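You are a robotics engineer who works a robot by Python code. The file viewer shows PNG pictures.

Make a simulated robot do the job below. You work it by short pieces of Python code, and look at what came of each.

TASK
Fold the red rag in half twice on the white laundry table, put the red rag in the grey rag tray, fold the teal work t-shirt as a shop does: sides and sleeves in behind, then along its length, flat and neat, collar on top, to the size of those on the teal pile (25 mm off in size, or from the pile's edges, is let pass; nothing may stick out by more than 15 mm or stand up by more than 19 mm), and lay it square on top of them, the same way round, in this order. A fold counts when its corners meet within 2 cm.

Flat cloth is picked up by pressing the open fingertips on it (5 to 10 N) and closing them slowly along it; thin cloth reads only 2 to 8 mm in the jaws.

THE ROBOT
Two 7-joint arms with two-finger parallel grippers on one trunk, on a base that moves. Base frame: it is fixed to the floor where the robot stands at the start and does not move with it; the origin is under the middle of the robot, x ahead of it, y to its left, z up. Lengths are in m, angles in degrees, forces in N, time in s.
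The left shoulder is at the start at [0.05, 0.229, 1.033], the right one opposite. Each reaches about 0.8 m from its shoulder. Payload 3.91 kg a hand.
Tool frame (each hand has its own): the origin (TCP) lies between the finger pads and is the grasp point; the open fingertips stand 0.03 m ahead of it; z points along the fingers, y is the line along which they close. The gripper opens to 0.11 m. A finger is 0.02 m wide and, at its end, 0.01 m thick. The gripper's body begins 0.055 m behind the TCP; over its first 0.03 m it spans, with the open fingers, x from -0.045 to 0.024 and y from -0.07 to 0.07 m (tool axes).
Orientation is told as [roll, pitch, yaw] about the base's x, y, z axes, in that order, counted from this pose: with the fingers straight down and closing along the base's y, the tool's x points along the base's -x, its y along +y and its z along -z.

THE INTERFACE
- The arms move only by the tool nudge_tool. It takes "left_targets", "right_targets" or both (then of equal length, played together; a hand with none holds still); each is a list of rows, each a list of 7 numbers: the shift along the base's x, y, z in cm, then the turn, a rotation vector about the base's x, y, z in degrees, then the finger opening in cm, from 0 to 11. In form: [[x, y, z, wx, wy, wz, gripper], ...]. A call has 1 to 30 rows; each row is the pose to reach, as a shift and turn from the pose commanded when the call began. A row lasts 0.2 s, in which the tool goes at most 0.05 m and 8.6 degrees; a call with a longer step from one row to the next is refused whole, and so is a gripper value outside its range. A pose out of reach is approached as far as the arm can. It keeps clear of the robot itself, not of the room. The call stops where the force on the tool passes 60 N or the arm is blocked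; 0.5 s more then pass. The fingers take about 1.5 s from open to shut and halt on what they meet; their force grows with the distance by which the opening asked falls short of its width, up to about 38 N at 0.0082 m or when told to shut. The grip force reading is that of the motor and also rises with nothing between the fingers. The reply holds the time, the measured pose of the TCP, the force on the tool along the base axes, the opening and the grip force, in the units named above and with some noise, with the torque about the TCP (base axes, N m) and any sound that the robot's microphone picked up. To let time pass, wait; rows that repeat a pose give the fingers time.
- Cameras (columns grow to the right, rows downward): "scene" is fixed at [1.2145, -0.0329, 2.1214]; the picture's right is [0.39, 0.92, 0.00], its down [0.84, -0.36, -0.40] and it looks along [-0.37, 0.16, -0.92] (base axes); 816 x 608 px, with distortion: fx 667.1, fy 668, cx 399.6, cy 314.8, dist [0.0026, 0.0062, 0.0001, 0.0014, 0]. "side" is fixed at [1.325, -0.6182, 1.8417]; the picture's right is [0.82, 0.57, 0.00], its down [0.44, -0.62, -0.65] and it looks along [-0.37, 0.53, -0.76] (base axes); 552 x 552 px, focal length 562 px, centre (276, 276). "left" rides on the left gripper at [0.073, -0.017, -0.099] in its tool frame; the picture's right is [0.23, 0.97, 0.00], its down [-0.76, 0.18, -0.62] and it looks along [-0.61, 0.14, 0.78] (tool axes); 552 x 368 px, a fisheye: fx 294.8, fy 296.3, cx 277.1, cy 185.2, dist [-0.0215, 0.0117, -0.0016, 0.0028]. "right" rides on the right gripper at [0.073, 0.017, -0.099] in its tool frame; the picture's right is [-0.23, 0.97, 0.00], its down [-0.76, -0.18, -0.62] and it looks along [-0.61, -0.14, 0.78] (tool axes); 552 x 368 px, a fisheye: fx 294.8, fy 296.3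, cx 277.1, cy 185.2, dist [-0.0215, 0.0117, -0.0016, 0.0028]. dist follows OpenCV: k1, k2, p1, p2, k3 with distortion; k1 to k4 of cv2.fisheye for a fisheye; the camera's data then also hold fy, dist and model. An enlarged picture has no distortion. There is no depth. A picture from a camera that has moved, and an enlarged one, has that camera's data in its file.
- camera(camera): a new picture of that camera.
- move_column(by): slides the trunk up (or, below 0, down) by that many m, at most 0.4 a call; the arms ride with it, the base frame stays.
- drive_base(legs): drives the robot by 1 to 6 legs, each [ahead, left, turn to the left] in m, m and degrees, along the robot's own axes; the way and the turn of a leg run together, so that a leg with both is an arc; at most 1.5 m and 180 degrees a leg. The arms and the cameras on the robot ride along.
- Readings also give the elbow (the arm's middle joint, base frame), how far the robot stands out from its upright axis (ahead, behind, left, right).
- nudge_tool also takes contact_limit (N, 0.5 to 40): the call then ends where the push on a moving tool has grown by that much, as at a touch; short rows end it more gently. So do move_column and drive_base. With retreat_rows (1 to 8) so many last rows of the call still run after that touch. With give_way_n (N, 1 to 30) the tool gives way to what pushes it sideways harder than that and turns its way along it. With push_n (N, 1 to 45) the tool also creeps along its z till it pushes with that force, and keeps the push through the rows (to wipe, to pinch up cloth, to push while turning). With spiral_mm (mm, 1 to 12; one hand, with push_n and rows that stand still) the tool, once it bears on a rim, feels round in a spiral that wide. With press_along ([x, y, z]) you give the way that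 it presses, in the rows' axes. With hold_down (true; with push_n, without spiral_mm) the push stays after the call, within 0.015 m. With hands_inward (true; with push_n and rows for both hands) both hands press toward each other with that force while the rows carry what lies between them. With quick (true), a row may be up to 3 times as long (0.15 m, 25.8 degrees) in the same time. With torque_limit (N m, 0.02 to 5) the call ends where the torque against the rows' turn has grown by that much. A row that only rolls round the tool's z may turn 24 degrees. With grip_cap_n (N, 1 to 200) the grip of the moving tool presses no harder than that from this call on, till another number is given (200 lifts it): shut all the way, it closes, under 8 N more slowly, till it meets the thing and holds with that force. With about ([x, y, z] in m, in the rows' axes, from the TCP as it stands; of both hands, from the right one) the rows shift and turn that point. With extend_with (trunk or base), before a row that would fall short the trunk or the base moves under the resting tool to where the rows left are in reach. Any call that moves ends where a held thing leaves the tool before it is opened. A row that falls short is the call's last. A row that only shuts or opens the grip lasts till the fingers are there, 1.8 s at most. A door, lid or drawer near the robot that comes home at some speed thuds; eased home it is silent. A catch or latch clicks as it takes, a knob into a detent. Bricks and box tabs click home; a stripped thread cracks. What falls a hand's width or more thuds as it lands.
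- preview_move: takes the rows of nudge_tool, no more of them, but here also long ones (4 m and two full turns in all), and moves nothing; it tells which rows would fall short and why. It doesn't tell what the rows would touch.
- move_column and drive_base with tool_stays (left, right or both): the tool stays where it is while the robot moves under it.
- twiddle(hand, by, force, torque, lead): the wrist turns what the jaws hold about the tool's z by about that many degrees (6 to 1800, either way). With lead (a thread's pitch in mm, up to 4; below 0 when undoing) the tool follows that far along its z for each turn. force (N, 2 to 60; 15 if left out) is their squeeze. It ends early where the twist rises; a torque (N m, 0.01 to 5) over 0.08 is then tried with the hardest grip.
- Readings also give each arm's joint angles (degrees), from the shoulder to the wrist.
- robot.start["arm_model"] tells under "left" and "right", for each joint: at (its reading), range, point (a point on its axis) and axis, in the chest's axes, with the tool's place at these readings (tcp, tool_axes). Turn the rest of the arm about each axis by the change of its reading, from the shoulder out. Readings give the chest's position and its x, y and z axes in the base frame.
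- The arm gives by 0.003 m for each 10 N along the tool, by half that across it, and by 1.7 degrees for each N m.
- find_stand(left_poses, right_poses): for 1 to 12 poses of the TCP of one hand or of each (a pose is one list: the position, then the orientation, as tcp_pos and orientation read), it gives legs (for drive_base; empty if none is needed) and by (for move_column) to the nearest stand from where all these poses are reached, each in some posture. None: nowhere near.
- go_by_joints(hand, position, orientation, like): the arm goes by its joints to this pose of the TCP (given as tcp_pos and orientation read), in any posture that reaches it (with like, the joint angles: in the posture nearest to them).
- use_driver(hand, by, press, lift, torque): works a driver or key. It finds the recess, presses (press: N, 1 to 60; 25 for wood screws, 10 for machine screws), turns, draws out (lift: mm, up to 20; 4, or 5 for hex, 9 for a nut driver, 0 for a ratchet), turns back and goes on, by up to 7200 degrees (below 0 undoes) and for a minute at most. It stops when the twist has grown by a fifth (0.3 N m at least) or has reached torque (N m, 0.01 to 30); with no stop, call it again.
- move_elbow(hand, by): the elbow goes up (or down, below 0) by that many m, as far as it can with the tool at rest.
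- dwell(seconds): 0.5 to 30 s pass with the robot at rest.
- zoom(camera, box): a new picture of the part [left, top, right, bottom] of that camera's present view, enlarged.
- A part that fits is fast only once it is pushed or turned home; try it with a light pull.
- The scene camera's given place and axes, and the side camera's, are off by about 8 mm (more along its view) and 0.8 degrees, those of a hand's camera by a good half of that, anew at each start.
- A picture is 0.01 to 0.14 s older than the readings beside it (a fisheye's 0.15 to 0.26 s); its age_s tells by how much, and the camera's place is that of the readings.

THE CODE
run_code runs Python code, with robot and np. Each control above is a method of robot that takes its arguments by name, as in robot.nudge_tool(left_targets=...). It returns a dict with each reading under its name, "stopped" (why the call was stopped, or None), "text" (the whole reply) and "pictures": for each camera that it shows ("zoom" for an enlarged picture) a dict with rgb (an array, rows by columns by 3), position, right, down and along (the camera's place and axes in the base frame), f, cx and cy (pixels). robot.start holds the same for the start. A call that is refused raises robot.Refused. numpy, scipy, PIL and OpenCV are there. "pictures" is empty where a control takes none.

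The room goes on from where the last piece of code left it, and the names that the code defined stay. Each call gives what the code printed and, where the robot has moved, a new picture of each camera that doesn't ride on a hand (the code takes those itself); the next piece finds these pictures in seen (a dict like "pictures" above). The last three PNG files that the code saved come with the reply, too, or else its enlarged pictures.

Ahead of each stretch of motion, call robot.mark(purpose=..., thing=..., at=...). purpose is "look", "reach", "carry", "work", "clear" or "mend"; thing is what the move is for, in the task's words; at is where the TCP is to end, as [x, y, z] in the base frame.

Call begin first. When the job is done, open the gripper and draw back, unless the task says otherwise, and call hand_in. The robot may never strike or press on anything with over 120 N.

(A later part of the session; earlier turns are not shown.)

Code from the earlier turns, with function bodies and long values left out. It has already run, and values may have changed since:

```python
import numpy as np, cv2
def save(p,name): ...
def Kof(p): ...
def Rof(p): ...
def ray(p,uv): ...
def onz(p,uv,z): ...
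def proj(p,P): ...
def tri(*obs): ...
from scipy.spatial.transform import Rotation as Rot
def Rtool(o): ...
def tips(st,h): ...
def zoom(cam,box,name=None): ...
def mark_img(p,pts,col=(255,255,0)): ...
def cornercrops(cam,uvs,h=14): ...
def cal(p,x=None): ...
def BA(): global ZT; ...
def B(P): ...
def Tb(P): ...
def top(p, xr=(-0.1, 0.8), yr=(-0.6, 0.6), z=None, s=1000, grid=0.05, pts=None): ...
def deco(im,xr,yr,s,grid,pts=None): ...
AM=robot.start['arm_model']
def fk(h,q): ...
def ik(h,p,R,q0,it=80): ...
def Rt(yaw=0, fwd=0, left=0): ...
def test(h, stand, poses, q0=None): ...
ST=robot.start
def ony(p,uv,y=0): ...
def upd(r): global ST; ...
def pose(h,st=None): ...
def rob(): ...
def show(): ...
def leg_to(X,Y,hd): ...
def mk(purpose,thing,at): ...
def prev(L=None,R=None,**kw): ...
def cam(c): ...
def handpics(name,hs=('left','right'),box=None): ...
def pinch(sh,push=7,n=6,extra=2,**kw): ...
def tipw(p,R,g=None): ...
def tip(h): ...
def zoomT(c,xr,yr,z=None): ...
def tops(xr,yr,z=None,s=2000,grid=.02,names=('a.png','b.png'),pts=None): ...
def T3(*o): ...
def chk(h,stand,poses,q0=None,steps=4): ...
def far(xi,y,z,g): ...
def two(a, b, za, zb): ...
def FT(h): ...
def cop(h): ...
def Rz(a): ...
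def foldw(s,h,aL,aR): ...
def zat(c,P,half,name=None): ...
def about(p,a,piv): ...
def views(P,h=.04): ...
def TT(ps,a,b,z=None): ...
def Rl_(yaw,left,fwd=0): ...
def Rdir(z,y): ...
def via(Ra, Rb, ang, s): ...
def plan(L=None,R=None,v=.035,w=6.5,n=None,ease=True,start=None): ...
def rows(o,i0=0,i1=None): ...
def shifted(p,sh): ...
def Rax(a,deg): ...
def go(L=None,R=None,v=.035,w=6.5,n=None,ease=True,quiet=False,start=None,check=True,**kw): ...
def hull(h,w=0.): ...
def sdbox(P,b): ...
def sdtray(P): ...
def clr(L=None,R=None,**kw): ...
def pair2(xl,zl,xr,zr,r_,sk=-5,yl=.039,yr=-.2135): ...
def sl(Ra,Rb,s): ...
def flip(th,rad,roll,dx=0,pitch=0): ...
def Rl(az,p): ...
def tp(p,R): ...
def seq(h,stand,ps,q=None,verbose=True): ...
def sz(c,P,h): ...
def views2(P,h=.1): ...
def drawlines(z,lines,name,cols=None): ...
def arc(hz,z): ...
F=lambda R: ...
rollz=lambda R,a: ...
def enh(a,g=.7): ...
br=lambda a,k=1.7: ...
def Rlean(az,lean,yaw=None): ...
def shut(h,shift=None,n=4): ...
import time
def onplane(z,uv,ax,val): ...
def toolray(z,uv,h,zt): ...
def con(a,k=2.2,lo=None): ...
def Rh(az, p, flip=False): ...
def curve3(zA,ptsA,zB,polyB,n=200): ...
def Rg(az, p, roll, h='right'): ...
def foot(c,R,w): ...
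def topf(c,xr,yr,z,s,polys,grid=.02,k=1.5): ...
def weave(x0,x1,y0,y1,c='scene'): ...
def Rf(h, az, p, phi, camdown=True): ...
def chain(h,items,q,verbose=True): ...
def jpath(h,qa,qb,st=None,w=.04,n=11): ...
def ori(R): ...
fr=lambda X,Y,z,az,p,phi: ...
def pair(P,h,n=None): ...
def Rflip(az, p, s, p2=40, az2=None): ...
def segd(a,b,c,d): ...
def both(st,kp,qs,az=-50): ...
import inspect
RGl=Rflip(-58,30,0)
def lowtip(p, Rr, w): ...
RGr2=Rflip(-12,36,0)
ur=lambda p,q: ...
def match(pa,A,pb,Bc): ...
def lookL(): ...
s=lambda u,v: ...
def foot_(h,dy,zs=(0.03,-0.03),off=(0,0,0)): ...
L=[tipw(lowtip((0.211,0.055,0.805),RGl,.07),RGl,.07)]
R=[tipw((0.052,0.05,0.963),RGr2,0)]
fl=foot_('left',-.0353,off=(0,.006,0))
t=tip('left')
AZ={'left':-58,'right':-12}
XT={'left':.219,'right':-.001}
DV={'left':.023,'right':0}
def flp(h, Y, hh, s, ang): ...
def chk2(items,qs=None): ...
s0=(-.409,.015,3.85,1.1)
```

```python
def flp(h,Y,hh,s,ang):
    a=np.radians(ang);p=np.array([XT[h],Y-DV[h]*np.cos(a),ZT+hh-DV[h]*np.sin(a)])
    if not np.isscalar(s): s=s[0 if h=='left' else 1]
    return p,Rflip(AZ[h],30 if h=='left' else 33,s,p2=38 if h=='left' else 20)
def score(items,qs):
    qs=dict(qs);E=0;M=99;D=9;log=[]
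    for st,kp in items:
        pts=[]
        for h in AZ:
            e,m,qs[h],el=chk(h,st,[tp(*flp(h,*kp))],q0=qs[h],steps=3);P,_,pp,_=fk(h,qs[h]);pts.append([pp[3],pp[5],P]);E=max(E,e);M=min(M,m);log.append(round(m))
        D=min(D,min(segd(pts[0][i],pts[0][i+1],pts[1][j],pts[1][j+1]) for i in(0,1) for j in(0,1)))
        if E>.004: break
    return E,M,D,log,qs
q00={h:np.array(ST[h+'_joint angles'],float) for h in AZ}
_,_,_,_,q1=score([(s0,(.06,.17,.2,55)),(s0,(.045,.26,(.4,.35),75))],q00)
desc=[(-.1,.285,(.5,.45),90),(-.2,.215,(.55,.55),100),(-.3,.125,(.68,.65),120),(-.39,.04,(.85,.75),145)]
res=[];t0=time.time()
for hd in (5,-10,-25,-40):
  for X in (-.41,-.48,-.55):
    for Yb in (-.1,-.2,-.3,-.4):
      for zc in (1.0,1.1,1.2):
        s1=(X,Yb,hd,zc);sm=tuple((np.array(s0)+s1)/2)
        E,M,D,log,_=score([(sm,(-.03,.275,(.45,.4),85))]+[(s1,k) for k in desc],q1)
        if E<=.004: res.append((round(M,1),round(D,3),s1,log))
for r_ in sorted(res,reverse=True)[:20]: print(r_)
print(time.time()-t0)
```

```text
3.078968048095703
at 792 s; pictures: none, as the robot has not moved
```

```python
for s1 in ((-.41,-.3,-10,1.1),(-.43,-.25,-20,1.1),(-.45,-.3,-20,1.1),(-.45,-.35,-10,1.1)):
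    chk2([(s0,(.06,.17,.2,55)),(s0,(.045,.26,(.4,.35),75)),((-.409,-.13,3.85,1.1),desc[0])]+[(s1,k) for k in desc]);print()
```

```text
(-0.409, 0.015, 3.85, 1.1) (0.06, 0.17, 0.2, 55) l e0.000 m23 [ 112   17 -124   77  -58   28   61] el[-0.1   0.34  1.2 ] | r e0.000 m11 [ 114   -4 -111  125 -127  104   85] el[-0.06 -0.15  1.22] d 0.203
(-0.409, 0.015, 3.85, 1.1) (0.045, 0.26, (0.4, 0.35), 75) l e0.000 m21 [ 125    4 -126   68  -61   50   57] el[-0.12  0.27  1.27] | r e0.000 m10 [ 124    4 -103  131 -125  105  104] el[-0.08 -0.19  1.27] d 0.199
(-0.409, -0.13, 3.85, 1.1) (-0.1, 0.285, (0.5, 0.45), 90) l e0.000 m20 [ 128   -1 -127   64  -64   59   53] el[-0.12  0.1   1.28] | r e0.000 m9 [ 128    3 -103  132 -126  106  121] el[-0.1  -0.34  1.29] d 0.188
(-0.41, -0.3, -10, 1.1) (-0.1, 0.285, (0.5, 0.45), 90) l e0.000 m11 [ 140   44 -136   93  -81   61   51] el[-0.13  0.09  1.27] | r e0.064 m3 [ 100  -20  -86   99 -154  105   90] el[-0.12 -0.46  1.21] d 0.177
(-0.41, -0.3, -10, 1.1) (-0.2, 0.215, (0.55, 0.55), 100) l e0.000 m11 [ 131   27 -136   92  -84   57   64] el[-0.08  0.01  1.27] | r e0.000 m4 [ 101  -19 -101  110 -153  110  123] el[-0.1  -0.47  1.15] d 0.199
(-0.41, -0.3, -10, 1.1) (-0.3, 0.125, (0.68, 0.65), 120) l e0.000 m11 [ 116    4 -136   74  -84   64   64] el[-0.04 -0.13  1.22] | r e0.000 m7 [ 103   -9 -122  125 -157  104  160] el[-0.1  -0.52  1.16] d 0.207
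(-0.41, -0.3, -10, 1.1) (-0.39, 0.04, (0.85, 0.75), 145) l e0.001 m3 [  81  -20 -102   23 -125   89   36] el[-0.07 -0.25  1.05] | r e0.049 m3 [  95    6 -128  128 -161   97  169] el[-0.1  -0.6   1.12] d 0.169

(-0.409, 0.015, 3.85, 1.1) (0.06, 0.17, 0.2, 55) l e0.000 m23 [ 112   17 -124   77  -58   28   61] el[-0.1   0.34  1.2 ] | r e0.000 m11 [ 114   -4 -111  125 -127  104   85] el[-0.06 -0.15  1.22] d 0.203
(-0.409, 0.015, 3.85, 1.1) (0.045, 0.26, (0.4, 0.35), 75) l e0.000 m21 [ 125    4 -126   68  -61   50   57] el[-0.12  0.27  1.27] | r e0.000 m10 [ 124    4 -103  131 -125  105  104] el[-0.08 -0.19  1.27] d 0.199
(-0.409, -0.13, 3.85, 1.1) (-0.1, 0.285, (0.5, 0.45), 90) l e0.000 m20 [ 128   -1 -127   64  -64   59   53] el[-0.12  0.1   1.28] | r e0.000 m9 [ 128    3 -103  132 -126  106  121] el[-0.1  -0.34  1.29] d 0.188
(-0.43, -0.25, -20, 1.1) (-0.1, 0.285, (0.5, 0.45), 90) l e0.000 m10 [ 144   51 -137   97  -86   67   57] el[-0.1   0.12  1.26] | r e0.055 m3 [ 105  -20  -88  100 -150   95   92] el[-0.18 -0.45  1.23] d 0.183
(-0.43, -0.25, -20, 1.1) (-0.2, 0.215, (0.55, 0.55), 100) l e0.000 m10 [ 132   33 -137   93  -88   62   69] el[-0.05  0.03  1.27] | r e0.000 m6 [ 106  -17 -103  112 -154   98  124] el[-0.16 -0.48  1.17] d 0.199
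(-0.43, -0.25, -20, 1.1) (-0.3, 0.125, (0.68, 0.65), 120) l e0.000 m10 [ 115   10 -137   73  -84   68   66] el[-0.02 -0.11  1.22] | r e0.000 m5 [ 113  -12 -128  123 -159   88  166] el[-0.17 -0.5   1.21] d 0.206
(-0.43, -0.25, -20, 1.1) (-0.39, 0.04, (0.85, 0.75), 145) l e0.004 m3 [  82  -20 -121   12 -104   86   34] el[-0.08 -0.26  1.05] | r e0.054 m3 [ 102    4 -132  122 -161   80  169] el[-0.18 -0.59  1.15] d 0.162

(-0.409, 0.015, 3.85, 1.1) (0.06, 0.17, 0.2, 55) l e0.000 m23 [ 112   17 -124   77  -58   28   61] el[-0.1   0.34  1.2 ] | r e0.000 m11 [ 114   -4 -111  125 -127  104   85] el[-0.06 -0.15  1.22] d 0.203
(-0.409, 0.015, 3.85, 1.1) (0.045, 0.26, (0.4, 0.35), 75) l e0.000 m21 [ 125    4 -126   68  -61   50   57] el[-0.12  0.27  1.27] | r e0.000 m10 [ 124    4 -103  131 -125  105  104] el[-0.08 -0.19  1.27] d 0.199
(-0.409, -0.13, 3.85, 1.1) (-0.1, 0.285, (0.5, 0.45), 90) l e0.000 m20 [ 128   -1 -127   64  -64   59   53] el[-0.12  0.1   1.28] | r e0.000 m9 [ 128    3 -103  132 -126  106  121] el[-0.1  -0.34  1.29] d 0.188
(-0.45, -0.3, -20, 1.1) (-0.1, 0.285, (0.5, 0.45), 90) l e0.000 m10 [ 144   57 -137   92  -87   68   48] el[-0.13  0.09  1.24] | r e0.096 m3 [ 111  -20  -94   96 -148   82   97] el[-0.18 -0.51  1.15] d 0.19
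(-0.45, -0.3, -20, 1.1) (-0.2, 0.215, (0.55, 0.55), 100) l e0.000 m10 [ 132   41 -137   92  -90   62   63] el[-0.08  0.01  1.25] | r e0.015 m3 [  95  -20  -98  102 -161   96  112] el[-0.17 -0.51  1.12] d 0.195
(-0.45, -0.3, -20, 1.1) (-0.3, 0.125, (0.68, 0.65), 120) l e0.000 m10 [ 116   17 -137   76  -88   66   63] el[-0.04 -0.12  1.22] | r e0.000 m3 [ 103  -13 -120  113 -161   89  153] el[-0.18 -0.55  1.16] d 0.206
(-0.45, -0.3, -20, 1.1) (-0.39, 0.04, (0.85, 0.75), 145) l e0.000 m10 [  91   -9 -137   32  -87   80   42] el[-0.06 -0.27  1.09] | r e0.042 m3 [ 100   -3 -129  115 -161   81  169] el[-0.18 -0.61  1.14] d 0.192

(-0.409, 0.015, 3.85, 1.1) (0.06, 0.17, 0.2, 55) l e0.000 m23 [ 112   17 -124   77  -58   28   61] el[-0.1   0.34  1.2 ] | r e0.000 m11 [ 114   -4 -111  125 -127  104   85] el[-0.06 -0.15  1.22] d 0.203
(-0.409, 0.015, 3.85, 1.1) (0.045, 0.26, (0.4, 0.35), 75) l e0.000 m21 [ 125    4 -126   68  -61   50   57] el[-0.12  0.27  1.27] | r e0.000 m10 [ 124    4 -103  131 -125  105  104] el[-0.08 -0.19  1.27] d 0.199
(-0.409, -0.13, 3.85, 1.1) (-0.1, 0.285, (0.5, 0.45), 90) l e0.000 m20 [ 128   -1 -127   64  -64   59   53] el[-0.12  0.1   1.28] | r e0.000 m9 [ 128    3 -103  132 -126  106  121] el[-0.1  -0.34  1.29] d 0.188
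(-0.45, -0.35, -10, 1.1) (-0.1, 0.285, (0.5, 0.45), 90) l e0.000 m11 [ 136   46 -136   82  -78   60   38] el[-0.16  0.05  1.25] | r e0.093 m3 [  96  -20  -85   90 -159   91   82] el[-0.14 -0.51  1.15] d 0.18
(-0.45, -0.35, -10, 1.1) (-0.2, 0.215, (0.55, 0.55), 100) l e0.000 m11 [ 128   32 -136   84  -84   57   53] el[-0.11 -0.02  1.25] | r e0.017 m3 [  93  -20  -97   97 -161  102  112] el[-0.14 -0.51  1.11] d 0.193
(-0.45, -0.35, -10, 1.1) (-0.3, 0.125, (0.68, 0.65), 120) l e0.000 m11 [ 113   10 -136   70  -86   63   56] el[-0.07 -0.14  1.21] | r e0.000 m3 [  96  -11 -116  111 -161  100  148] el[-0.13 -0.56  1.12] d 0.206
(-0.45, -0.35, -10, 1.1) (-0.39, 0.04, (0.85, 0.75), 145) l e0.000 m5 [  87  -18 -134   22  -91   79   33] el[-0.09 -0.29  1.07] | r e0.035 m3 [  95   -1 -127  117 -161   92  169] el[-0.13 -0.62  1.11] d 0.176
at 792 s; pictures: none, as the robot has not moved
```

```python
_,_,_,_,q2=score([((-.409,-.13,3.85,1.1),desc[0]),((-.409,-.25,3.85,1.1),desc[1])],q1)
res=[]
for hd in (20,10,0,-10):
  for X in (-.35,-.41,-.47):
    for Yb in (-.35,-.42,-.5,-.58):
      for zc in (.95,1.03,1.1,1.2):
        s1=(X,Yb,hd,zc)
        for sr in (.9,.8,.72):
          E,M,D,log,qq=score([(s1,(-.29,.14,(.68,.62),120)),(s1,(-.39,.04,(.88,sr),145))],q2)
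          if E<=.003: res.append((sr,round(M,1),round(D,3),s1,log,qq['right'].round()));break
for r_ in sorted(res,key=lambda x:(-x[0],-x[1]))[:30]: print(r_)
```

```text
(0.8, np.float64(5.2), np.float64(0.17), (-0.47, -0.42, -10, 0.95), [12, 5, 11, 7], array([  99.,    1., -104.,  117., -157.,   93.,  161.]))
(0.8, np.float64(4.8), np.float64(0.184), (-0.41, -0.35, -10, 0.95), [13, 10, 11, 5], array([ 100.,   12., -106.,  137., -159.,  101.,  166.]))
(0.8, np.float64(3.0), np.float64(0.18), (-0.41, -0.42, 0, 0.95), [14, 8, 8, 3], array([  98.,    5., -103.,  132., -154.,  112.,  169.]))
(0.8, np.float64(3.0), np.float64(0.191), (-0.41, -0.42, -10, 0.95), [11, 3, 10, 5], array([  99.,   -2., -103.,  126., -155.,  104.,  167.]))
(0.72, np.float64(3.9), np.float64(0.189), (-0.47, -0.42, -10, 1.03), [11, 4, 10, 4], array([ 102.,  -10., -123.,  112., -158.,   91.,  168.]))
(0.72, np.float64(3.0), np.float64(0.197), (-0.41, -0.42, 0, 1.03), [12, 5, 8, 3], array([  95.,   -3., -120.,  126., -159.,  112.,  169.]))
at 792 s; pictures: none, as the robot has not moved
```

```python
res=[]
_,_,_,_,q2=score([((-.409,-.19,3.85,1.1),(-.16,.262,(.52,.47),95))],q1)
for hd in (5,-3,-10,-17):
  for X in (-.37,-.41,-.45):
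    for Yb in (-.27,-.31,-.35,-.39):
      for zc in (.85,.9,.95,1.0):
        s1=(X,Yb,hd,zc)
        for sr in (.9,.82,.75):
          E,M,D,log,qq=score([(s1,(-.16,.262,(.52,.5),95)),(s1,(-.22,.21,(.57,.55),105)),(s1,(-.3,.13,(.68,.65),120)),(s1,(-.39,.04,(.88,sr),145))],q2)
          if E<=.003: res.append((sr,round(float(M),1),round(float(D),3),s1,log,qq['right'].round(),qq['left'].round()));break
for r_ in sorted(res,key=lambda x:(-x[0],-x[1]))[:30]: print(r_)
print(ST['text'][-1500:])
```

```text
(0.9, 3.2, 0.117, (-0.41, -0.27, -17, 0.85), [15, 5, 15, 5, 14, 5, 3, 4], array([  63.,   16.,  -51.,  140., -159.,  103.,  124.]), array([ 107.,  -20., -109.,   16., -105.,  106.,   19.]))
(0.9, 3.0, 0.148, (-0.41, -0.27, -17, 0.9), [14, 5, 14, 5, 13, 5, 5, 3], array([  78.,   29.,  -76.,  141., -160.,   90.,  148.]), array([ 109.,  -18., -131.,   27.,  -82.,   99.,   28.]))
(0.75, 3.0, 0.158, (-0.41, -0.31, -10, 0.95), [14, 3, 14, 4, 13, 4, 4, 3], array([ 104.,   18., -112.,  141., -161.,   99.,  160.]), array([ 105.,  -19., -126.,   32.,  -89.,   95.,   31.]))
(0.75, 3.0, 0.167, (-0.41, -0.27, -17, 0.95), [13, 4, 12, 5, 12, 5, 6, 3], array([ 117.,   17., -121.,  140., -161.,   84.,  168.]), array([ 106.,  -17., -134.,   32.,  -81.,   95.,   33.]))
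time: 792.3
left_tcp_pos: [0.7715, 0.1148, 0.8571]
left_orientation: [59.9, 0.3, -130.8]
left_ft_force: [-0.1, 0.1, -0.6]
left_mean force: [-0.12, -0.06, -0.5]
left_wrist_torque: [-0.04, -0.07, -0.01]
left_width: 0.0063
left_gripper_force: 7.6
left_joint angles: [79.7, 26.3, -101.0, 71.6, -49.5, 18.3, 38.9]
left_elbow: [0.381, 0.3281, 1.0448]
right_tcp_pos: [0.605, 0.0532, 0.976]
right_orientation: [53.5, 0.0, -84.6]
right_ft_force: [0.1, -0.9, -0.9]
right_mean force: [0.26, -0.77, -0.89]
right_wrist_torque: [0.15, -0.07, 0.07]
right_width: 0.0066
right_gripper_force: 11.4
right_joint angles: [112.5, 1.4, -109.9, 112.3, -119.7, 95.6, 37.5]
right_elbow: [0.592, -0.1981, 1.2129]
left joints allow a turn about the tool's z of: [220.0, -210.0]
trunk travel left (down, up): [-0.321, 0.182]
robot x, y, heading: [0.1985, -0.1137, 20.9]
stands out: [0.66, 0.3, 0.42, 0.3]
chest position: [0.1967, -0.1159, 1.1]
chest axes: [[0.9336, 0.3583, 0.0], [-0.3583, 0.9336, 0.0], [0.0, 0.0, 1.0]]
stops so far: 1
at 792 s; pictures: none, as the robot has not moved
```

```python
XT={'left':.217,'right':0.0}
def W2(*kps,g=0):
    return [[tipw(*flp(h,*k),g) for k in kps] for h in ('left','right')]
L,R=W2((.05,.215,(.3,.25),65),(.035,.275,(.43,.4),78))
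L=[tipw((0.219,0.042,0.925),Rflip(-58,30,.1),0)]+L
R=[tipw((0.014,0.055,0.975),Rflip(-12,33,.08),0)]+R
prev(L,R);clr(L,R)
o=plan(L,R);
tl=[k[:3]+(Rot.from_rotvec(k[3:6]).as_matrix()@pose('left')[1])[:,2]*.03 for k in o['left']];tr=[k[:3]+(Rot.from_rotvec(k[3:6]).as_matrix()@pose('right')[1])[:,2]*.03 for k in o['right']]
print(np.linalg.norm(np.array(tl)-tr,axis=1).round(3))
```

```text
13 rows; every row is in reach
clear {'left': {'body-slab': 0.026, 'fing-slab': 0.035}, 'right': {}}
[0.204 0.203 0.205 0.21  0.213 0.215 0.217 0.218 0.218 0.218 0.218 0.218 0.218 0.218]
at 792 s; pictures: scene, side
```

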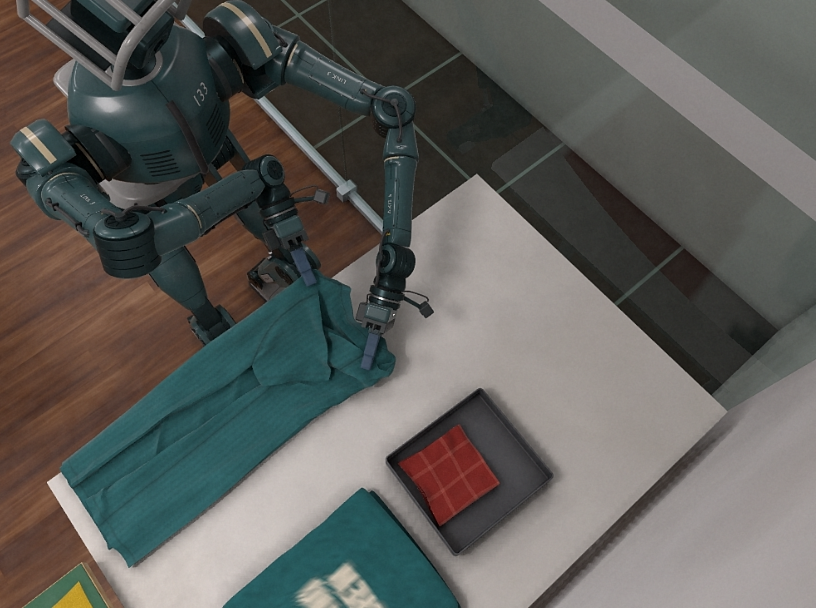

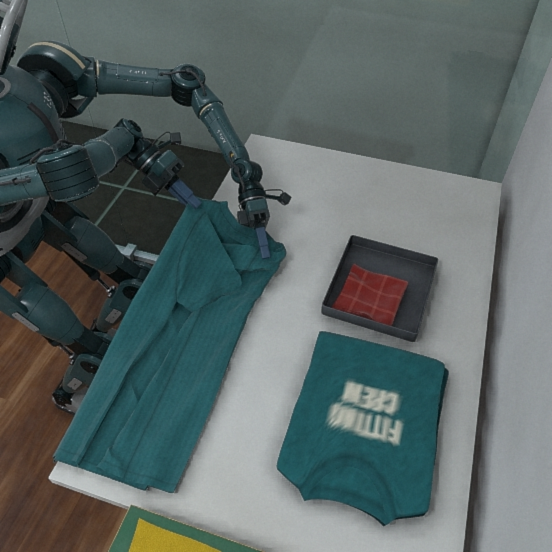

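```python
mk('work','teal work t-shirt',(0.11,0.035,1.09))
r=go(L,R,v=.02,w=5)
a,b=pair((0.11,-0.1,0.92),.3,'a.png')
tops((-0.06,0.30),(-0.58,0.1),z=0.806,s=1300,grid=.02,names=('b.png',None))
print(tip('left'),tip('right'))
```

```text
t 796.4 stopped None robot [-0.409  0.015  3.85   1.101]
  left [0.2012 0.0343 1.0757] z [ 0.51 -0.13 -0.85] y [ 0.03 -0.99  0.16] w 0.0063 F [-0.2  0.1 -0.7] gf 6.7 elb [-0.12  0.25  1.28] [ 127    1 -127   66  -60   53   55]
  right [-0.0288  0.0347  1.0816] z [ 0.96  0.01 -0.3 ] y [ 0.1  -0.96  0.27] w 0.0063 F [ 0.1 -0.4 -1. ] gf 10.0 elb [-0.12 -0.19  1.31] [ 134    3 -108  133 -122   98  117]
[0.2165 0.0305 1.0501] [-0.0001  0.0351  1.0727]
at 798 s; pictures: scene, side, a.png, b.png
```

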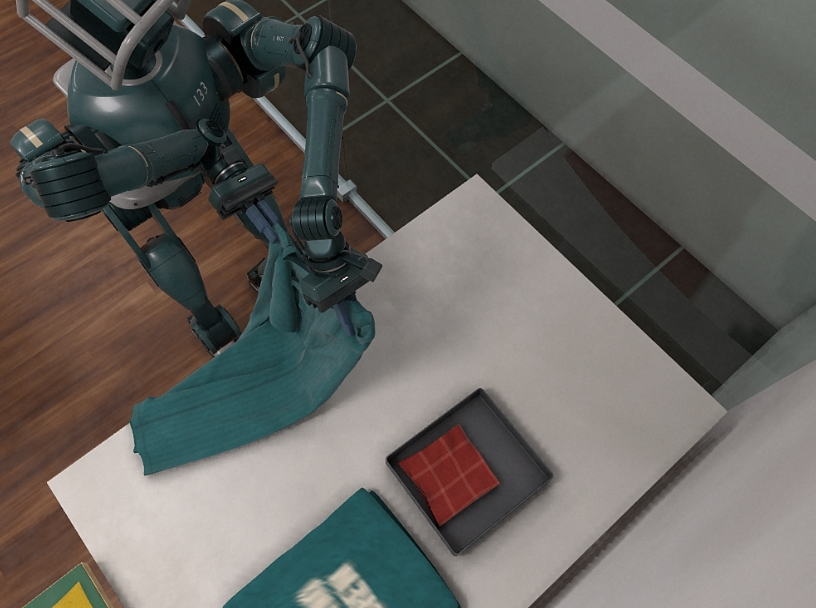

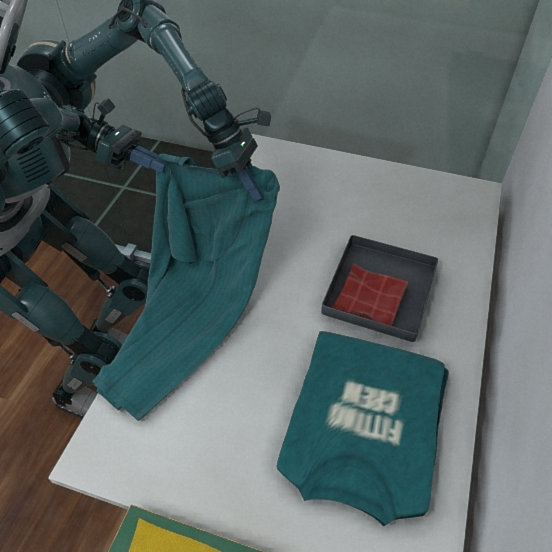

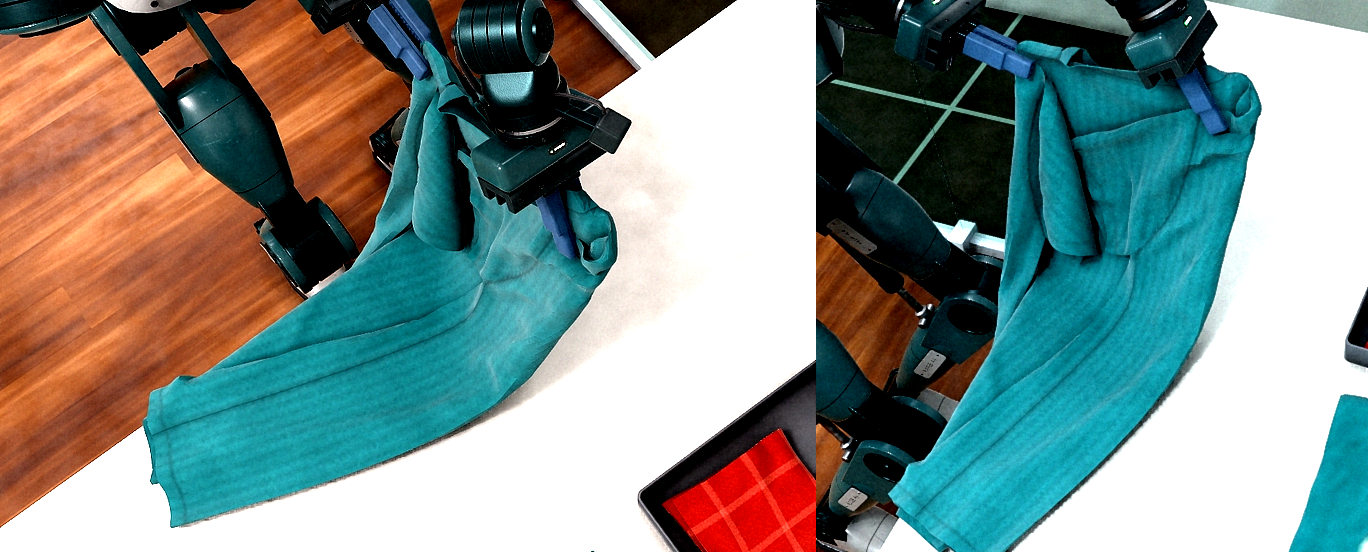

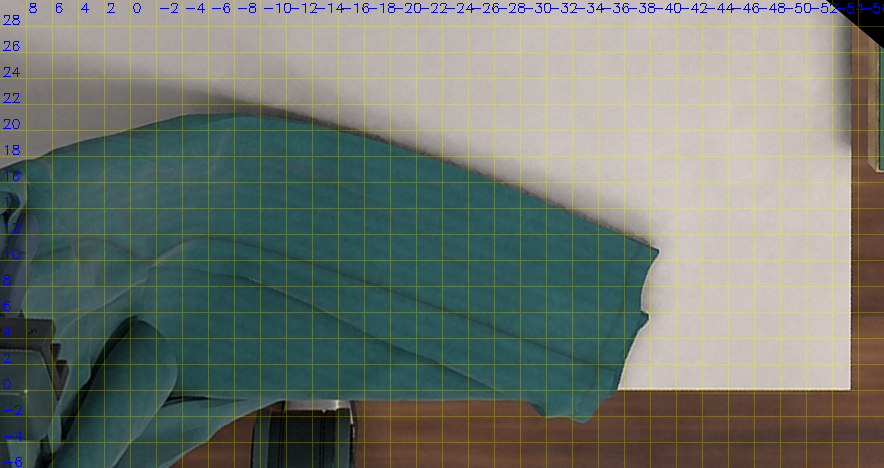

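```python
z1=sz('side',(0.06,-0.12,0.88),.3);z2=sz('scene',(0.06,-0.12,0.88),.26)
up=lambda a,k:cv2.resize(a,None,fx=k,fy=k,interpolation=cv2.INTER_CUBIC)
save(up(br(z1['rgb'],1.7),1.7),'a.png');save(up(br(z2['rgb'],1.7),1.5),'b.png')
cl=cam('left');cr=cam('right')
save(np.vstack([up(br(cl['rgb'],1.6),1.5),up(br(cr['rgb'],2),1.5)]),'c.png')
```

```text
at 798 s; pictures: a.png, b.png, c.png
```

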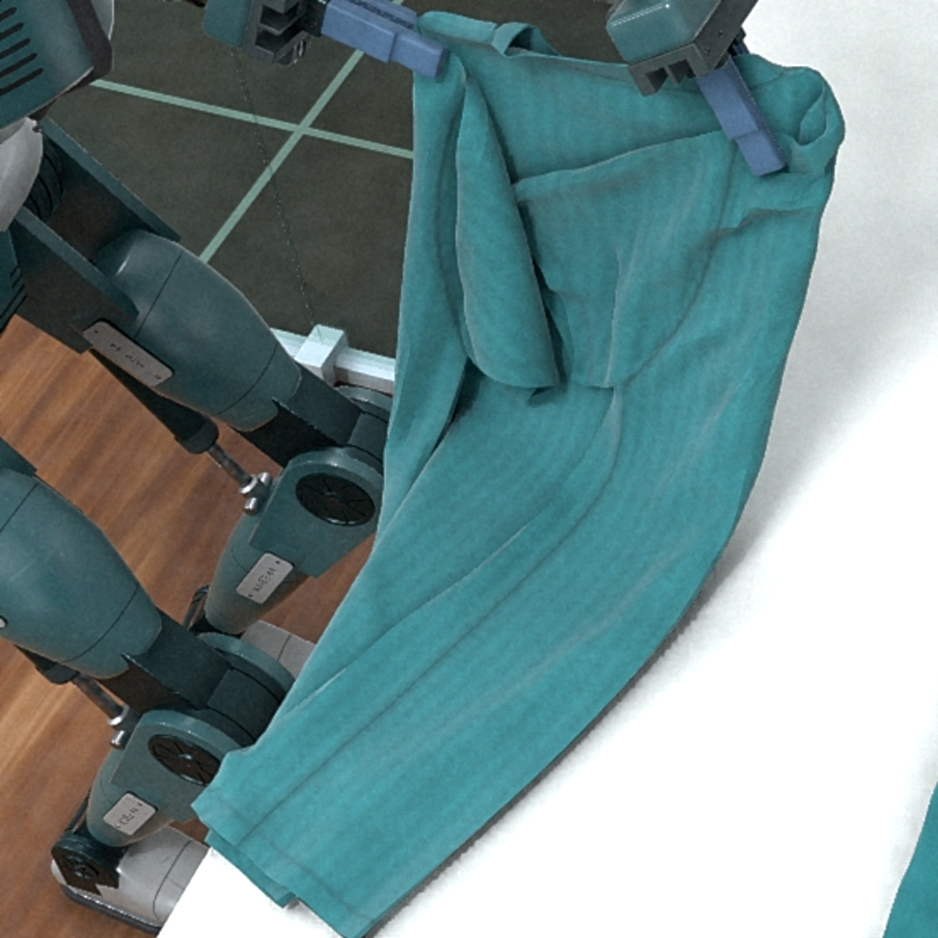

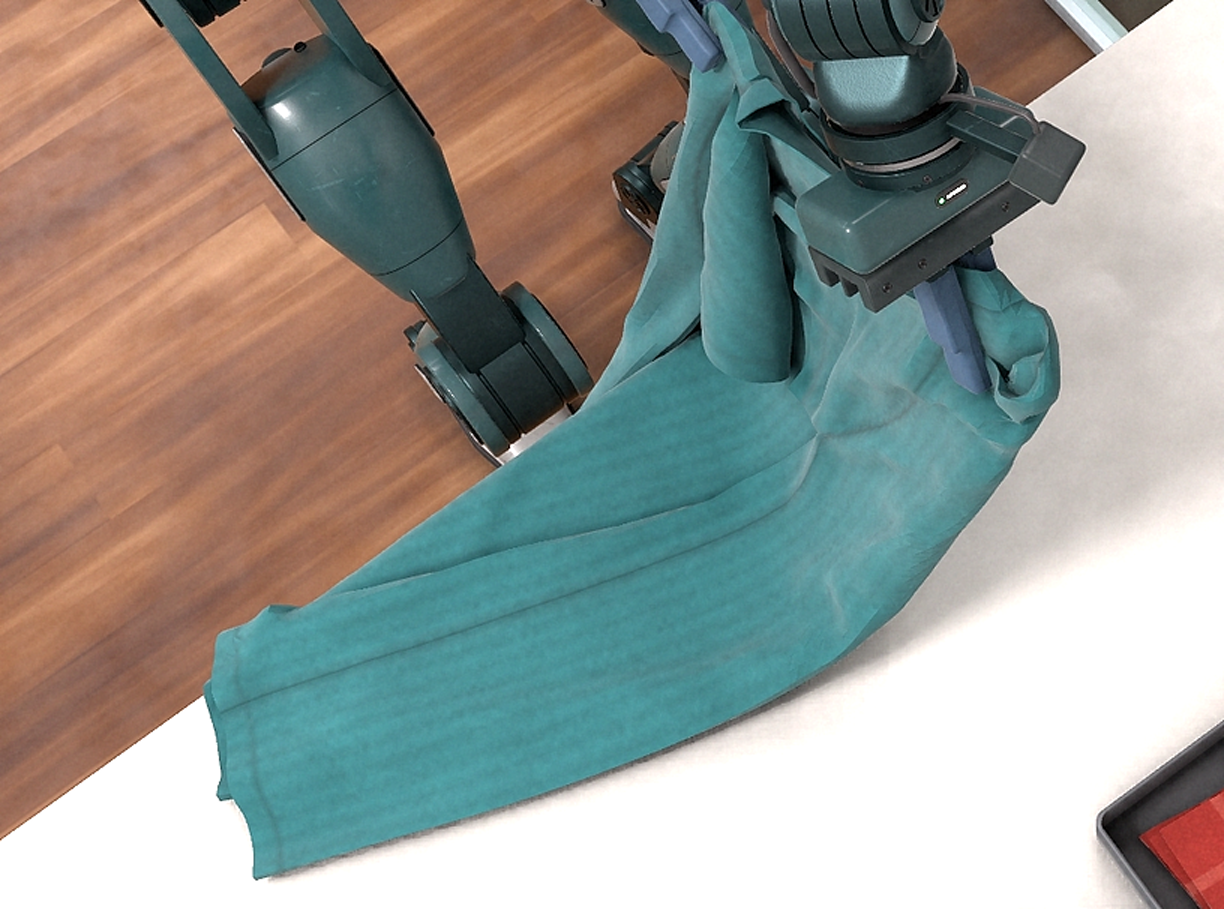

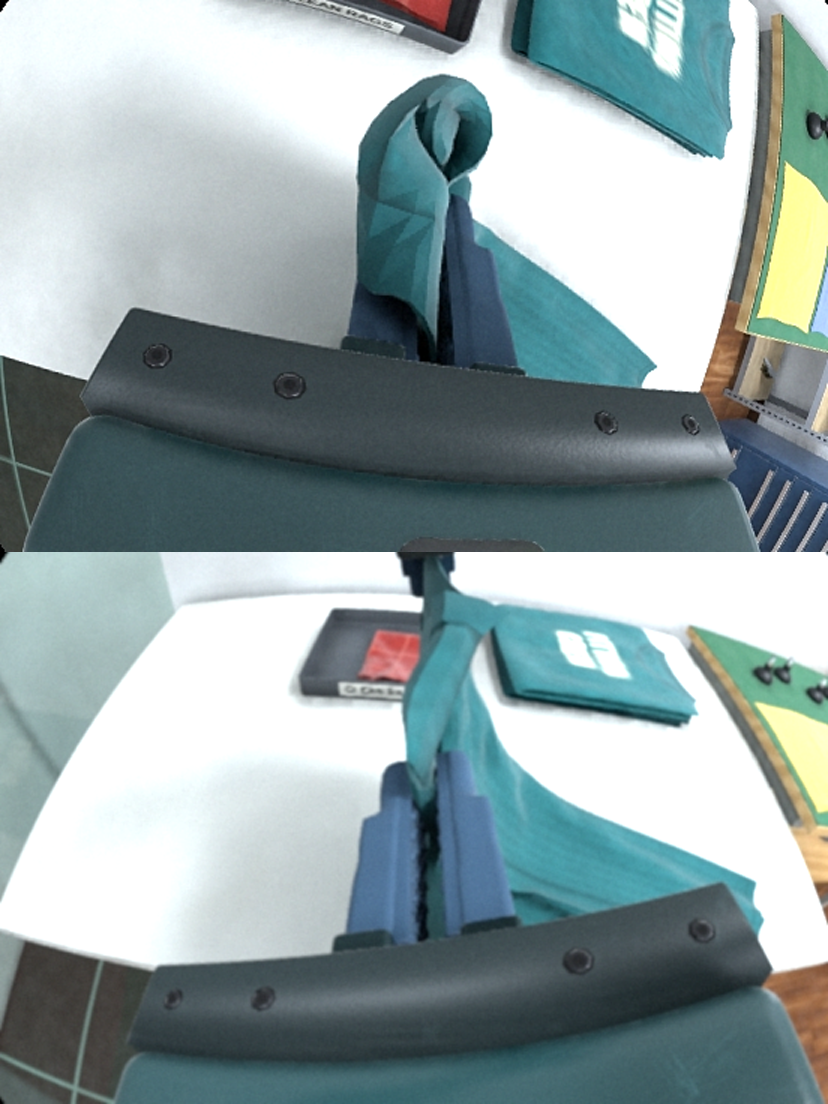

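```python
def lay(h,k,rot=-5,tw=0):
    # k: (Yleft,h,s)
    Y,hh,s=k;Rz=Rot.from_euler('z',rot,degrees=True).as_matrix()
    pl=np.array([0.25-0.033*max(0,(hh-.045)/.207),Y,ZT+hh]);ang=np.radians(min(78,20+hh*260))
    if h=='left': return pl,Rz@Rflip(-58,30,s)
    return pl+Rz@np.array([-.216,.023*np.cos(ang),.023*np.sin(ang)]),Rz@Rflip(-12+tw,30,s) if tw<12 else Rz@Rot.from_euler('z',tw,degrees=True).as_matrix()@Rflip(-12,30,s)
path=[((.09,.15,.25),-3),((.125,.10,.15),-5),((.16,.045,0),-5)]
for st in [s0,(-.409,.07,3.85,1.1),(-.409,.11,3.85,1.1),(-.38,.05,15,1.1),(-.38,.09,12,1.1),(-.38,.09,12,1.0)]:
  for tw in (0,20):
    out=[]
    for h in AZ:
        q=np.array(ST[h+'_joint angles'],float)
        for k,rot in path:
            e,m,q,el=chk(h,st,[tp(*lay(h,k,rot,tw))],q0=q,steps=4);out.append(f"{h[0]} e{e:.3f} m{m:.0f} elY{el[0][1]:.2f}")
    print(st,tw,' | '.join(out))
```

```text
(-0.409, 0.015, 3.85, 1.1) 0 l e0.000 m23 elY0.35 | l e0.000 m34 elY0.40 | l e0.000 m51 elY0.41 | r e0.000 m8 elY-0.09 | r e0.000 m4 elY-0.07 | r e0.024 m3 elY-0.07
(-0.409, 0.015, 3.85, 1.1) 20 l e0.000 m23 elY0.35 | l e0.000 m34 elY0.40 | l e0.000 m51 elY0.41 | r e0.000 m17 elY-0.14 | r e0.000 m8 elY-0.10 | r e0.000 m5 elY-0.08
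(-0.409, 0.07, 3.85, 1.1) 0 l e0.000 m22 elY0.37 | l e0.000 m32 elY0.42 | l e0.000 m49 elY0.44 | r e0.000 m14 elY-0.07 | r e0.000 m7 elY-0.03 | r e0.000 m4 elY-0.02
(-0.409, 0.07, 3.85, 1.1) 20 l e0.000 m22 elY0.37 | l e0.000 m32 elY0.42 | l e0.000 m49 elY0.44 | r e0.000 m10 elY-0.13 | r e0.000 m12 elY-0.06 | r e0.000 m7 elY-0.03
(-0.409, 0.11, 3.85, 1.1) 0 l e0.000 m23 elY0.38 | l e0.000 m32 elY0.43 | l e0.000 m45 elY0.46 | r e0.000 m14 elY-0.06 | r e0.000 m10 elY-0.01 | r e0.000 m6 elY0.01
(-0.409, 0.11, 3.85, 1.1) 20 l e0.000 m23 elY0.38 | l e0.000 m32 elY0.43 | l e0.000 m45 elY0.46 | r e0.000 m4 elY-0.12 | r e0.000 m17 elY-0.05 | r e0.000 m9 elY-0.00
(-0.38, 0.05, 15, 1.1) 0 l e0.000 m25 elY0.35 | l e0.000 m33 elY0.40 | l e0.000 m36 elY0.41 | r e0.000 m14 elY-0.03 | r e0.000 m8 elY0.01 | r e0.000 m5 elY0.03
(-0.38, 0.05, 15, 1.1) 20 l e0.000 m25 elY0.35 | l e0.000 m33 elY0.40 | l e0.000 m36 elY0.41 | r e0.000 m3 elY-0.08 | r e0.000 m14 elY-0.02 | r e0.000 m8 elY0.01
(-0.38, 0.09, 12, 1.1) 0 l e0.000 m23 elY0.37 | l e0.000 m33 elY0.42 | l e0.000 m38 elY0.45 | r e0.000 m10 elY-0.02 | r e0.000 m10 elY0.02 | r e0.000 m6 elY0.04
(-0.38, 0.09, 12, 1.1) 20 l e0.000 m23 elY0.37 | l e0.000 m33 elY0.42 | l e0.000 m38 elY0.45 | r e0.021 m3 elY-0.06 | r e0.000 m13 elY-0.01 | r e0.000 m9 elY0.03
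(-0.38, 0.09, 12, 1.0) 0 l e0.000 m23 elY0.37 | l e0.000 m33 elY0.42 | l e0.000 m42 elY0.46 | r e0.000 m11 elY-0.09 | r e0.000 m16 elY-0.02 | r e0.000 m8 elY0.03
(-0.38, 0.09, 12, 1.0) 20 l e0.000 m23 elY0.37 | l e0.000 m33 elY0.42 | l e0.000 m42 elY0.46 | r e0.018 m3 elY-0.16 | r e0.000 m10 elY-0.08 | r e0.000 m13 elY-0.00
at 798 s; pictures: none, as the robot has not moved
```

```python
def WL(ks,g=0): return [[tipw(*lay(h,k,rot,tw),g) for k,rot,tw in ks] for h in ('left','right')]
L,R=WL([((.06,.20,.33),-2,0),((.092,.145,.25),-4,4)])
prev(L,R)
mk('mend','teal work t-shirt',(0.14,0.16,0.86))
r=go(L,R,v=.016,w=4)
def look3(P=(0.08,-0.1,0.84),h=.33):
    z1=sz('side',P,h);z2=sz('scene',P,h*.9)
    save(up(br(z1['rgb'],1.7),1.5),'a.png');save(top_:=br(top(z2,(-0.08,0.36),(-0.56,0.3),0.806,1300,.02),1.6),'b.png');return z1,z2
z1,z2=look3()
```

```text
5 rows; every row is in reach
t 801.0 stopped None robot [-0.409  0.015  3.85   1.1  ]
  left [0.2212 0.1053 0.9666] z [ 0.43 -0.44 -0.79] y [ 0.07 -0.85  0.52] w 0.0063 F [-0.3  0.1 -0.5] gf 7.5 elb [-0.1   0.36  1.19] [ 110   20 -122   71  -56   36   44]
  right [-0.0085  0.1207  0.973 ] z [ 0.94 -0.05 -0.35] y [ 0.19 -0.75  0.64] w 0.0063 F [ 0.2 -0.6 -0.2] gf 10.1 elb [-0.1  -0.08  1.24] [ 120  -19 -118  110 -124   96   98]
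at 802 s; pictures: scene, side, a.png, b.png
```

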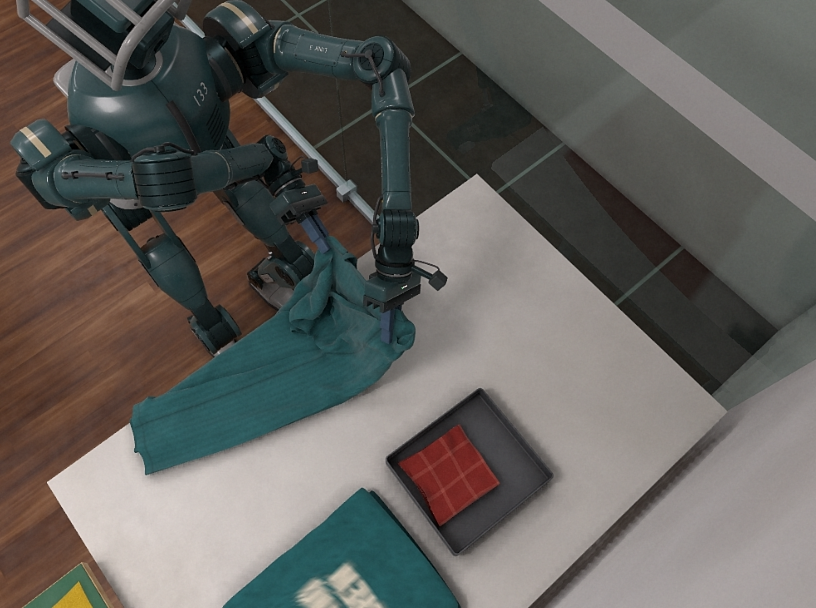

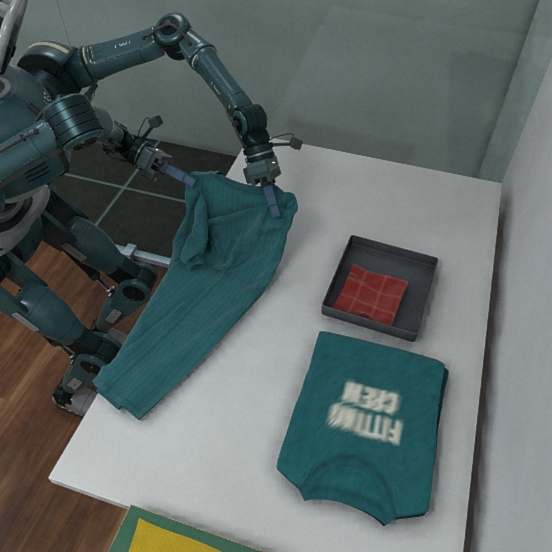

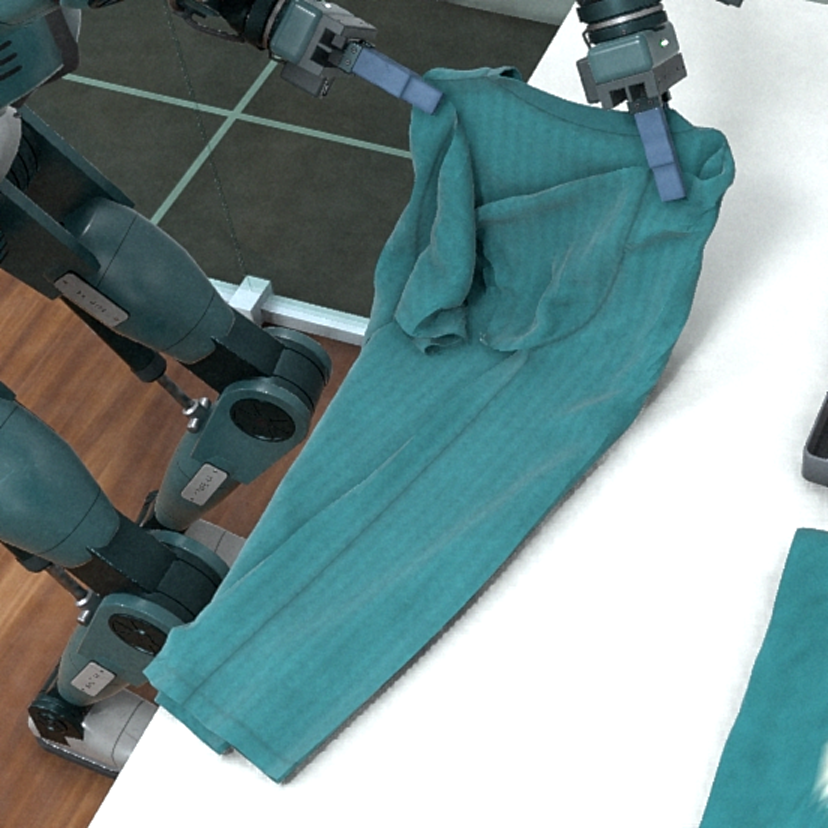

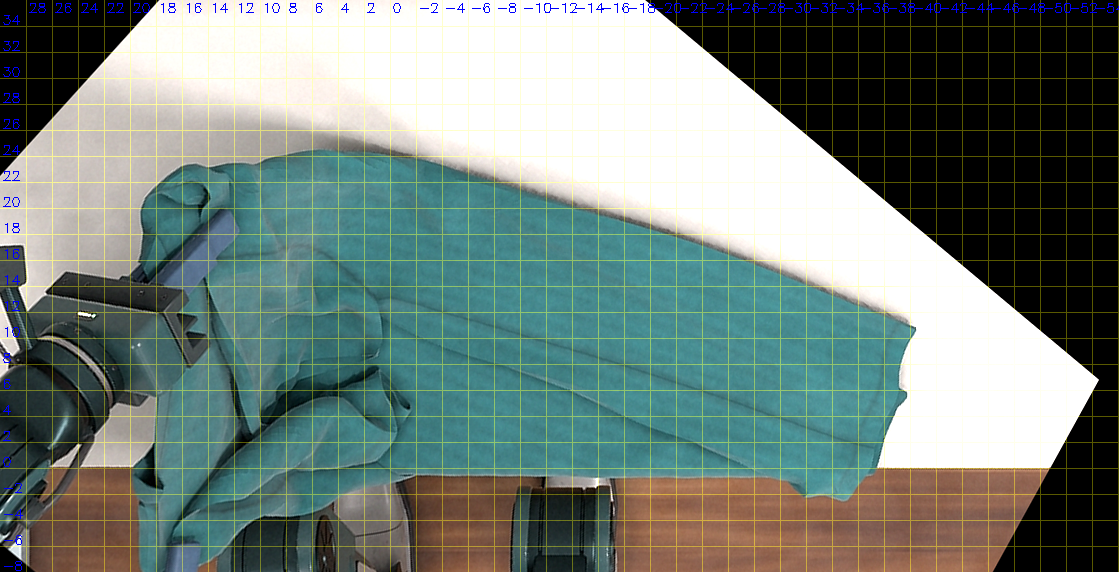

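```python
L,R=WL([((.128,.095,.14),-5,9),((.158,.048,.0),-5,16)])
prev(L,R);clr(L,R)
r=go(L,R,v=.016,w=5)
z1,z2=look3()
z3=sz('scene',(0.12,0.08,0.82),.15);save(br(z3['rgb'],1.8),'c.png')
```

```text
9 rows; every row is in reach
clear {'left': {'body-slab': 0.03, 'fing-slab': 0.039}, 'right': {}}
t 805.3 stopped None robot [-0.409  0.015  3.85   1.1  ]
  left [0.238  0.1807 0.8608] z [ 0.39 -0.77 -0.5 ] y [ 0.23 -0.45  0.87] w 0.0063 F [-0.6 -0.1 -0.7] gf 6.3 elb [-0.12  0.4   1.03] [ 76  30 -93  52 -31  43  10]
  right [0.0098 0.1963 0.8734] z [ 0.87 -0.02 -0.5 ] y [ 0.5  -0.01  0.87] w 0.0059 F [ 0.4 -0.7  0. ] gf 9.7 elb [-0.08 -0.05  1.11] [  95  -24 -118   86 -136   92   36]
at 806 s; pictures: scene, side, a.png, b.png, c.png
```

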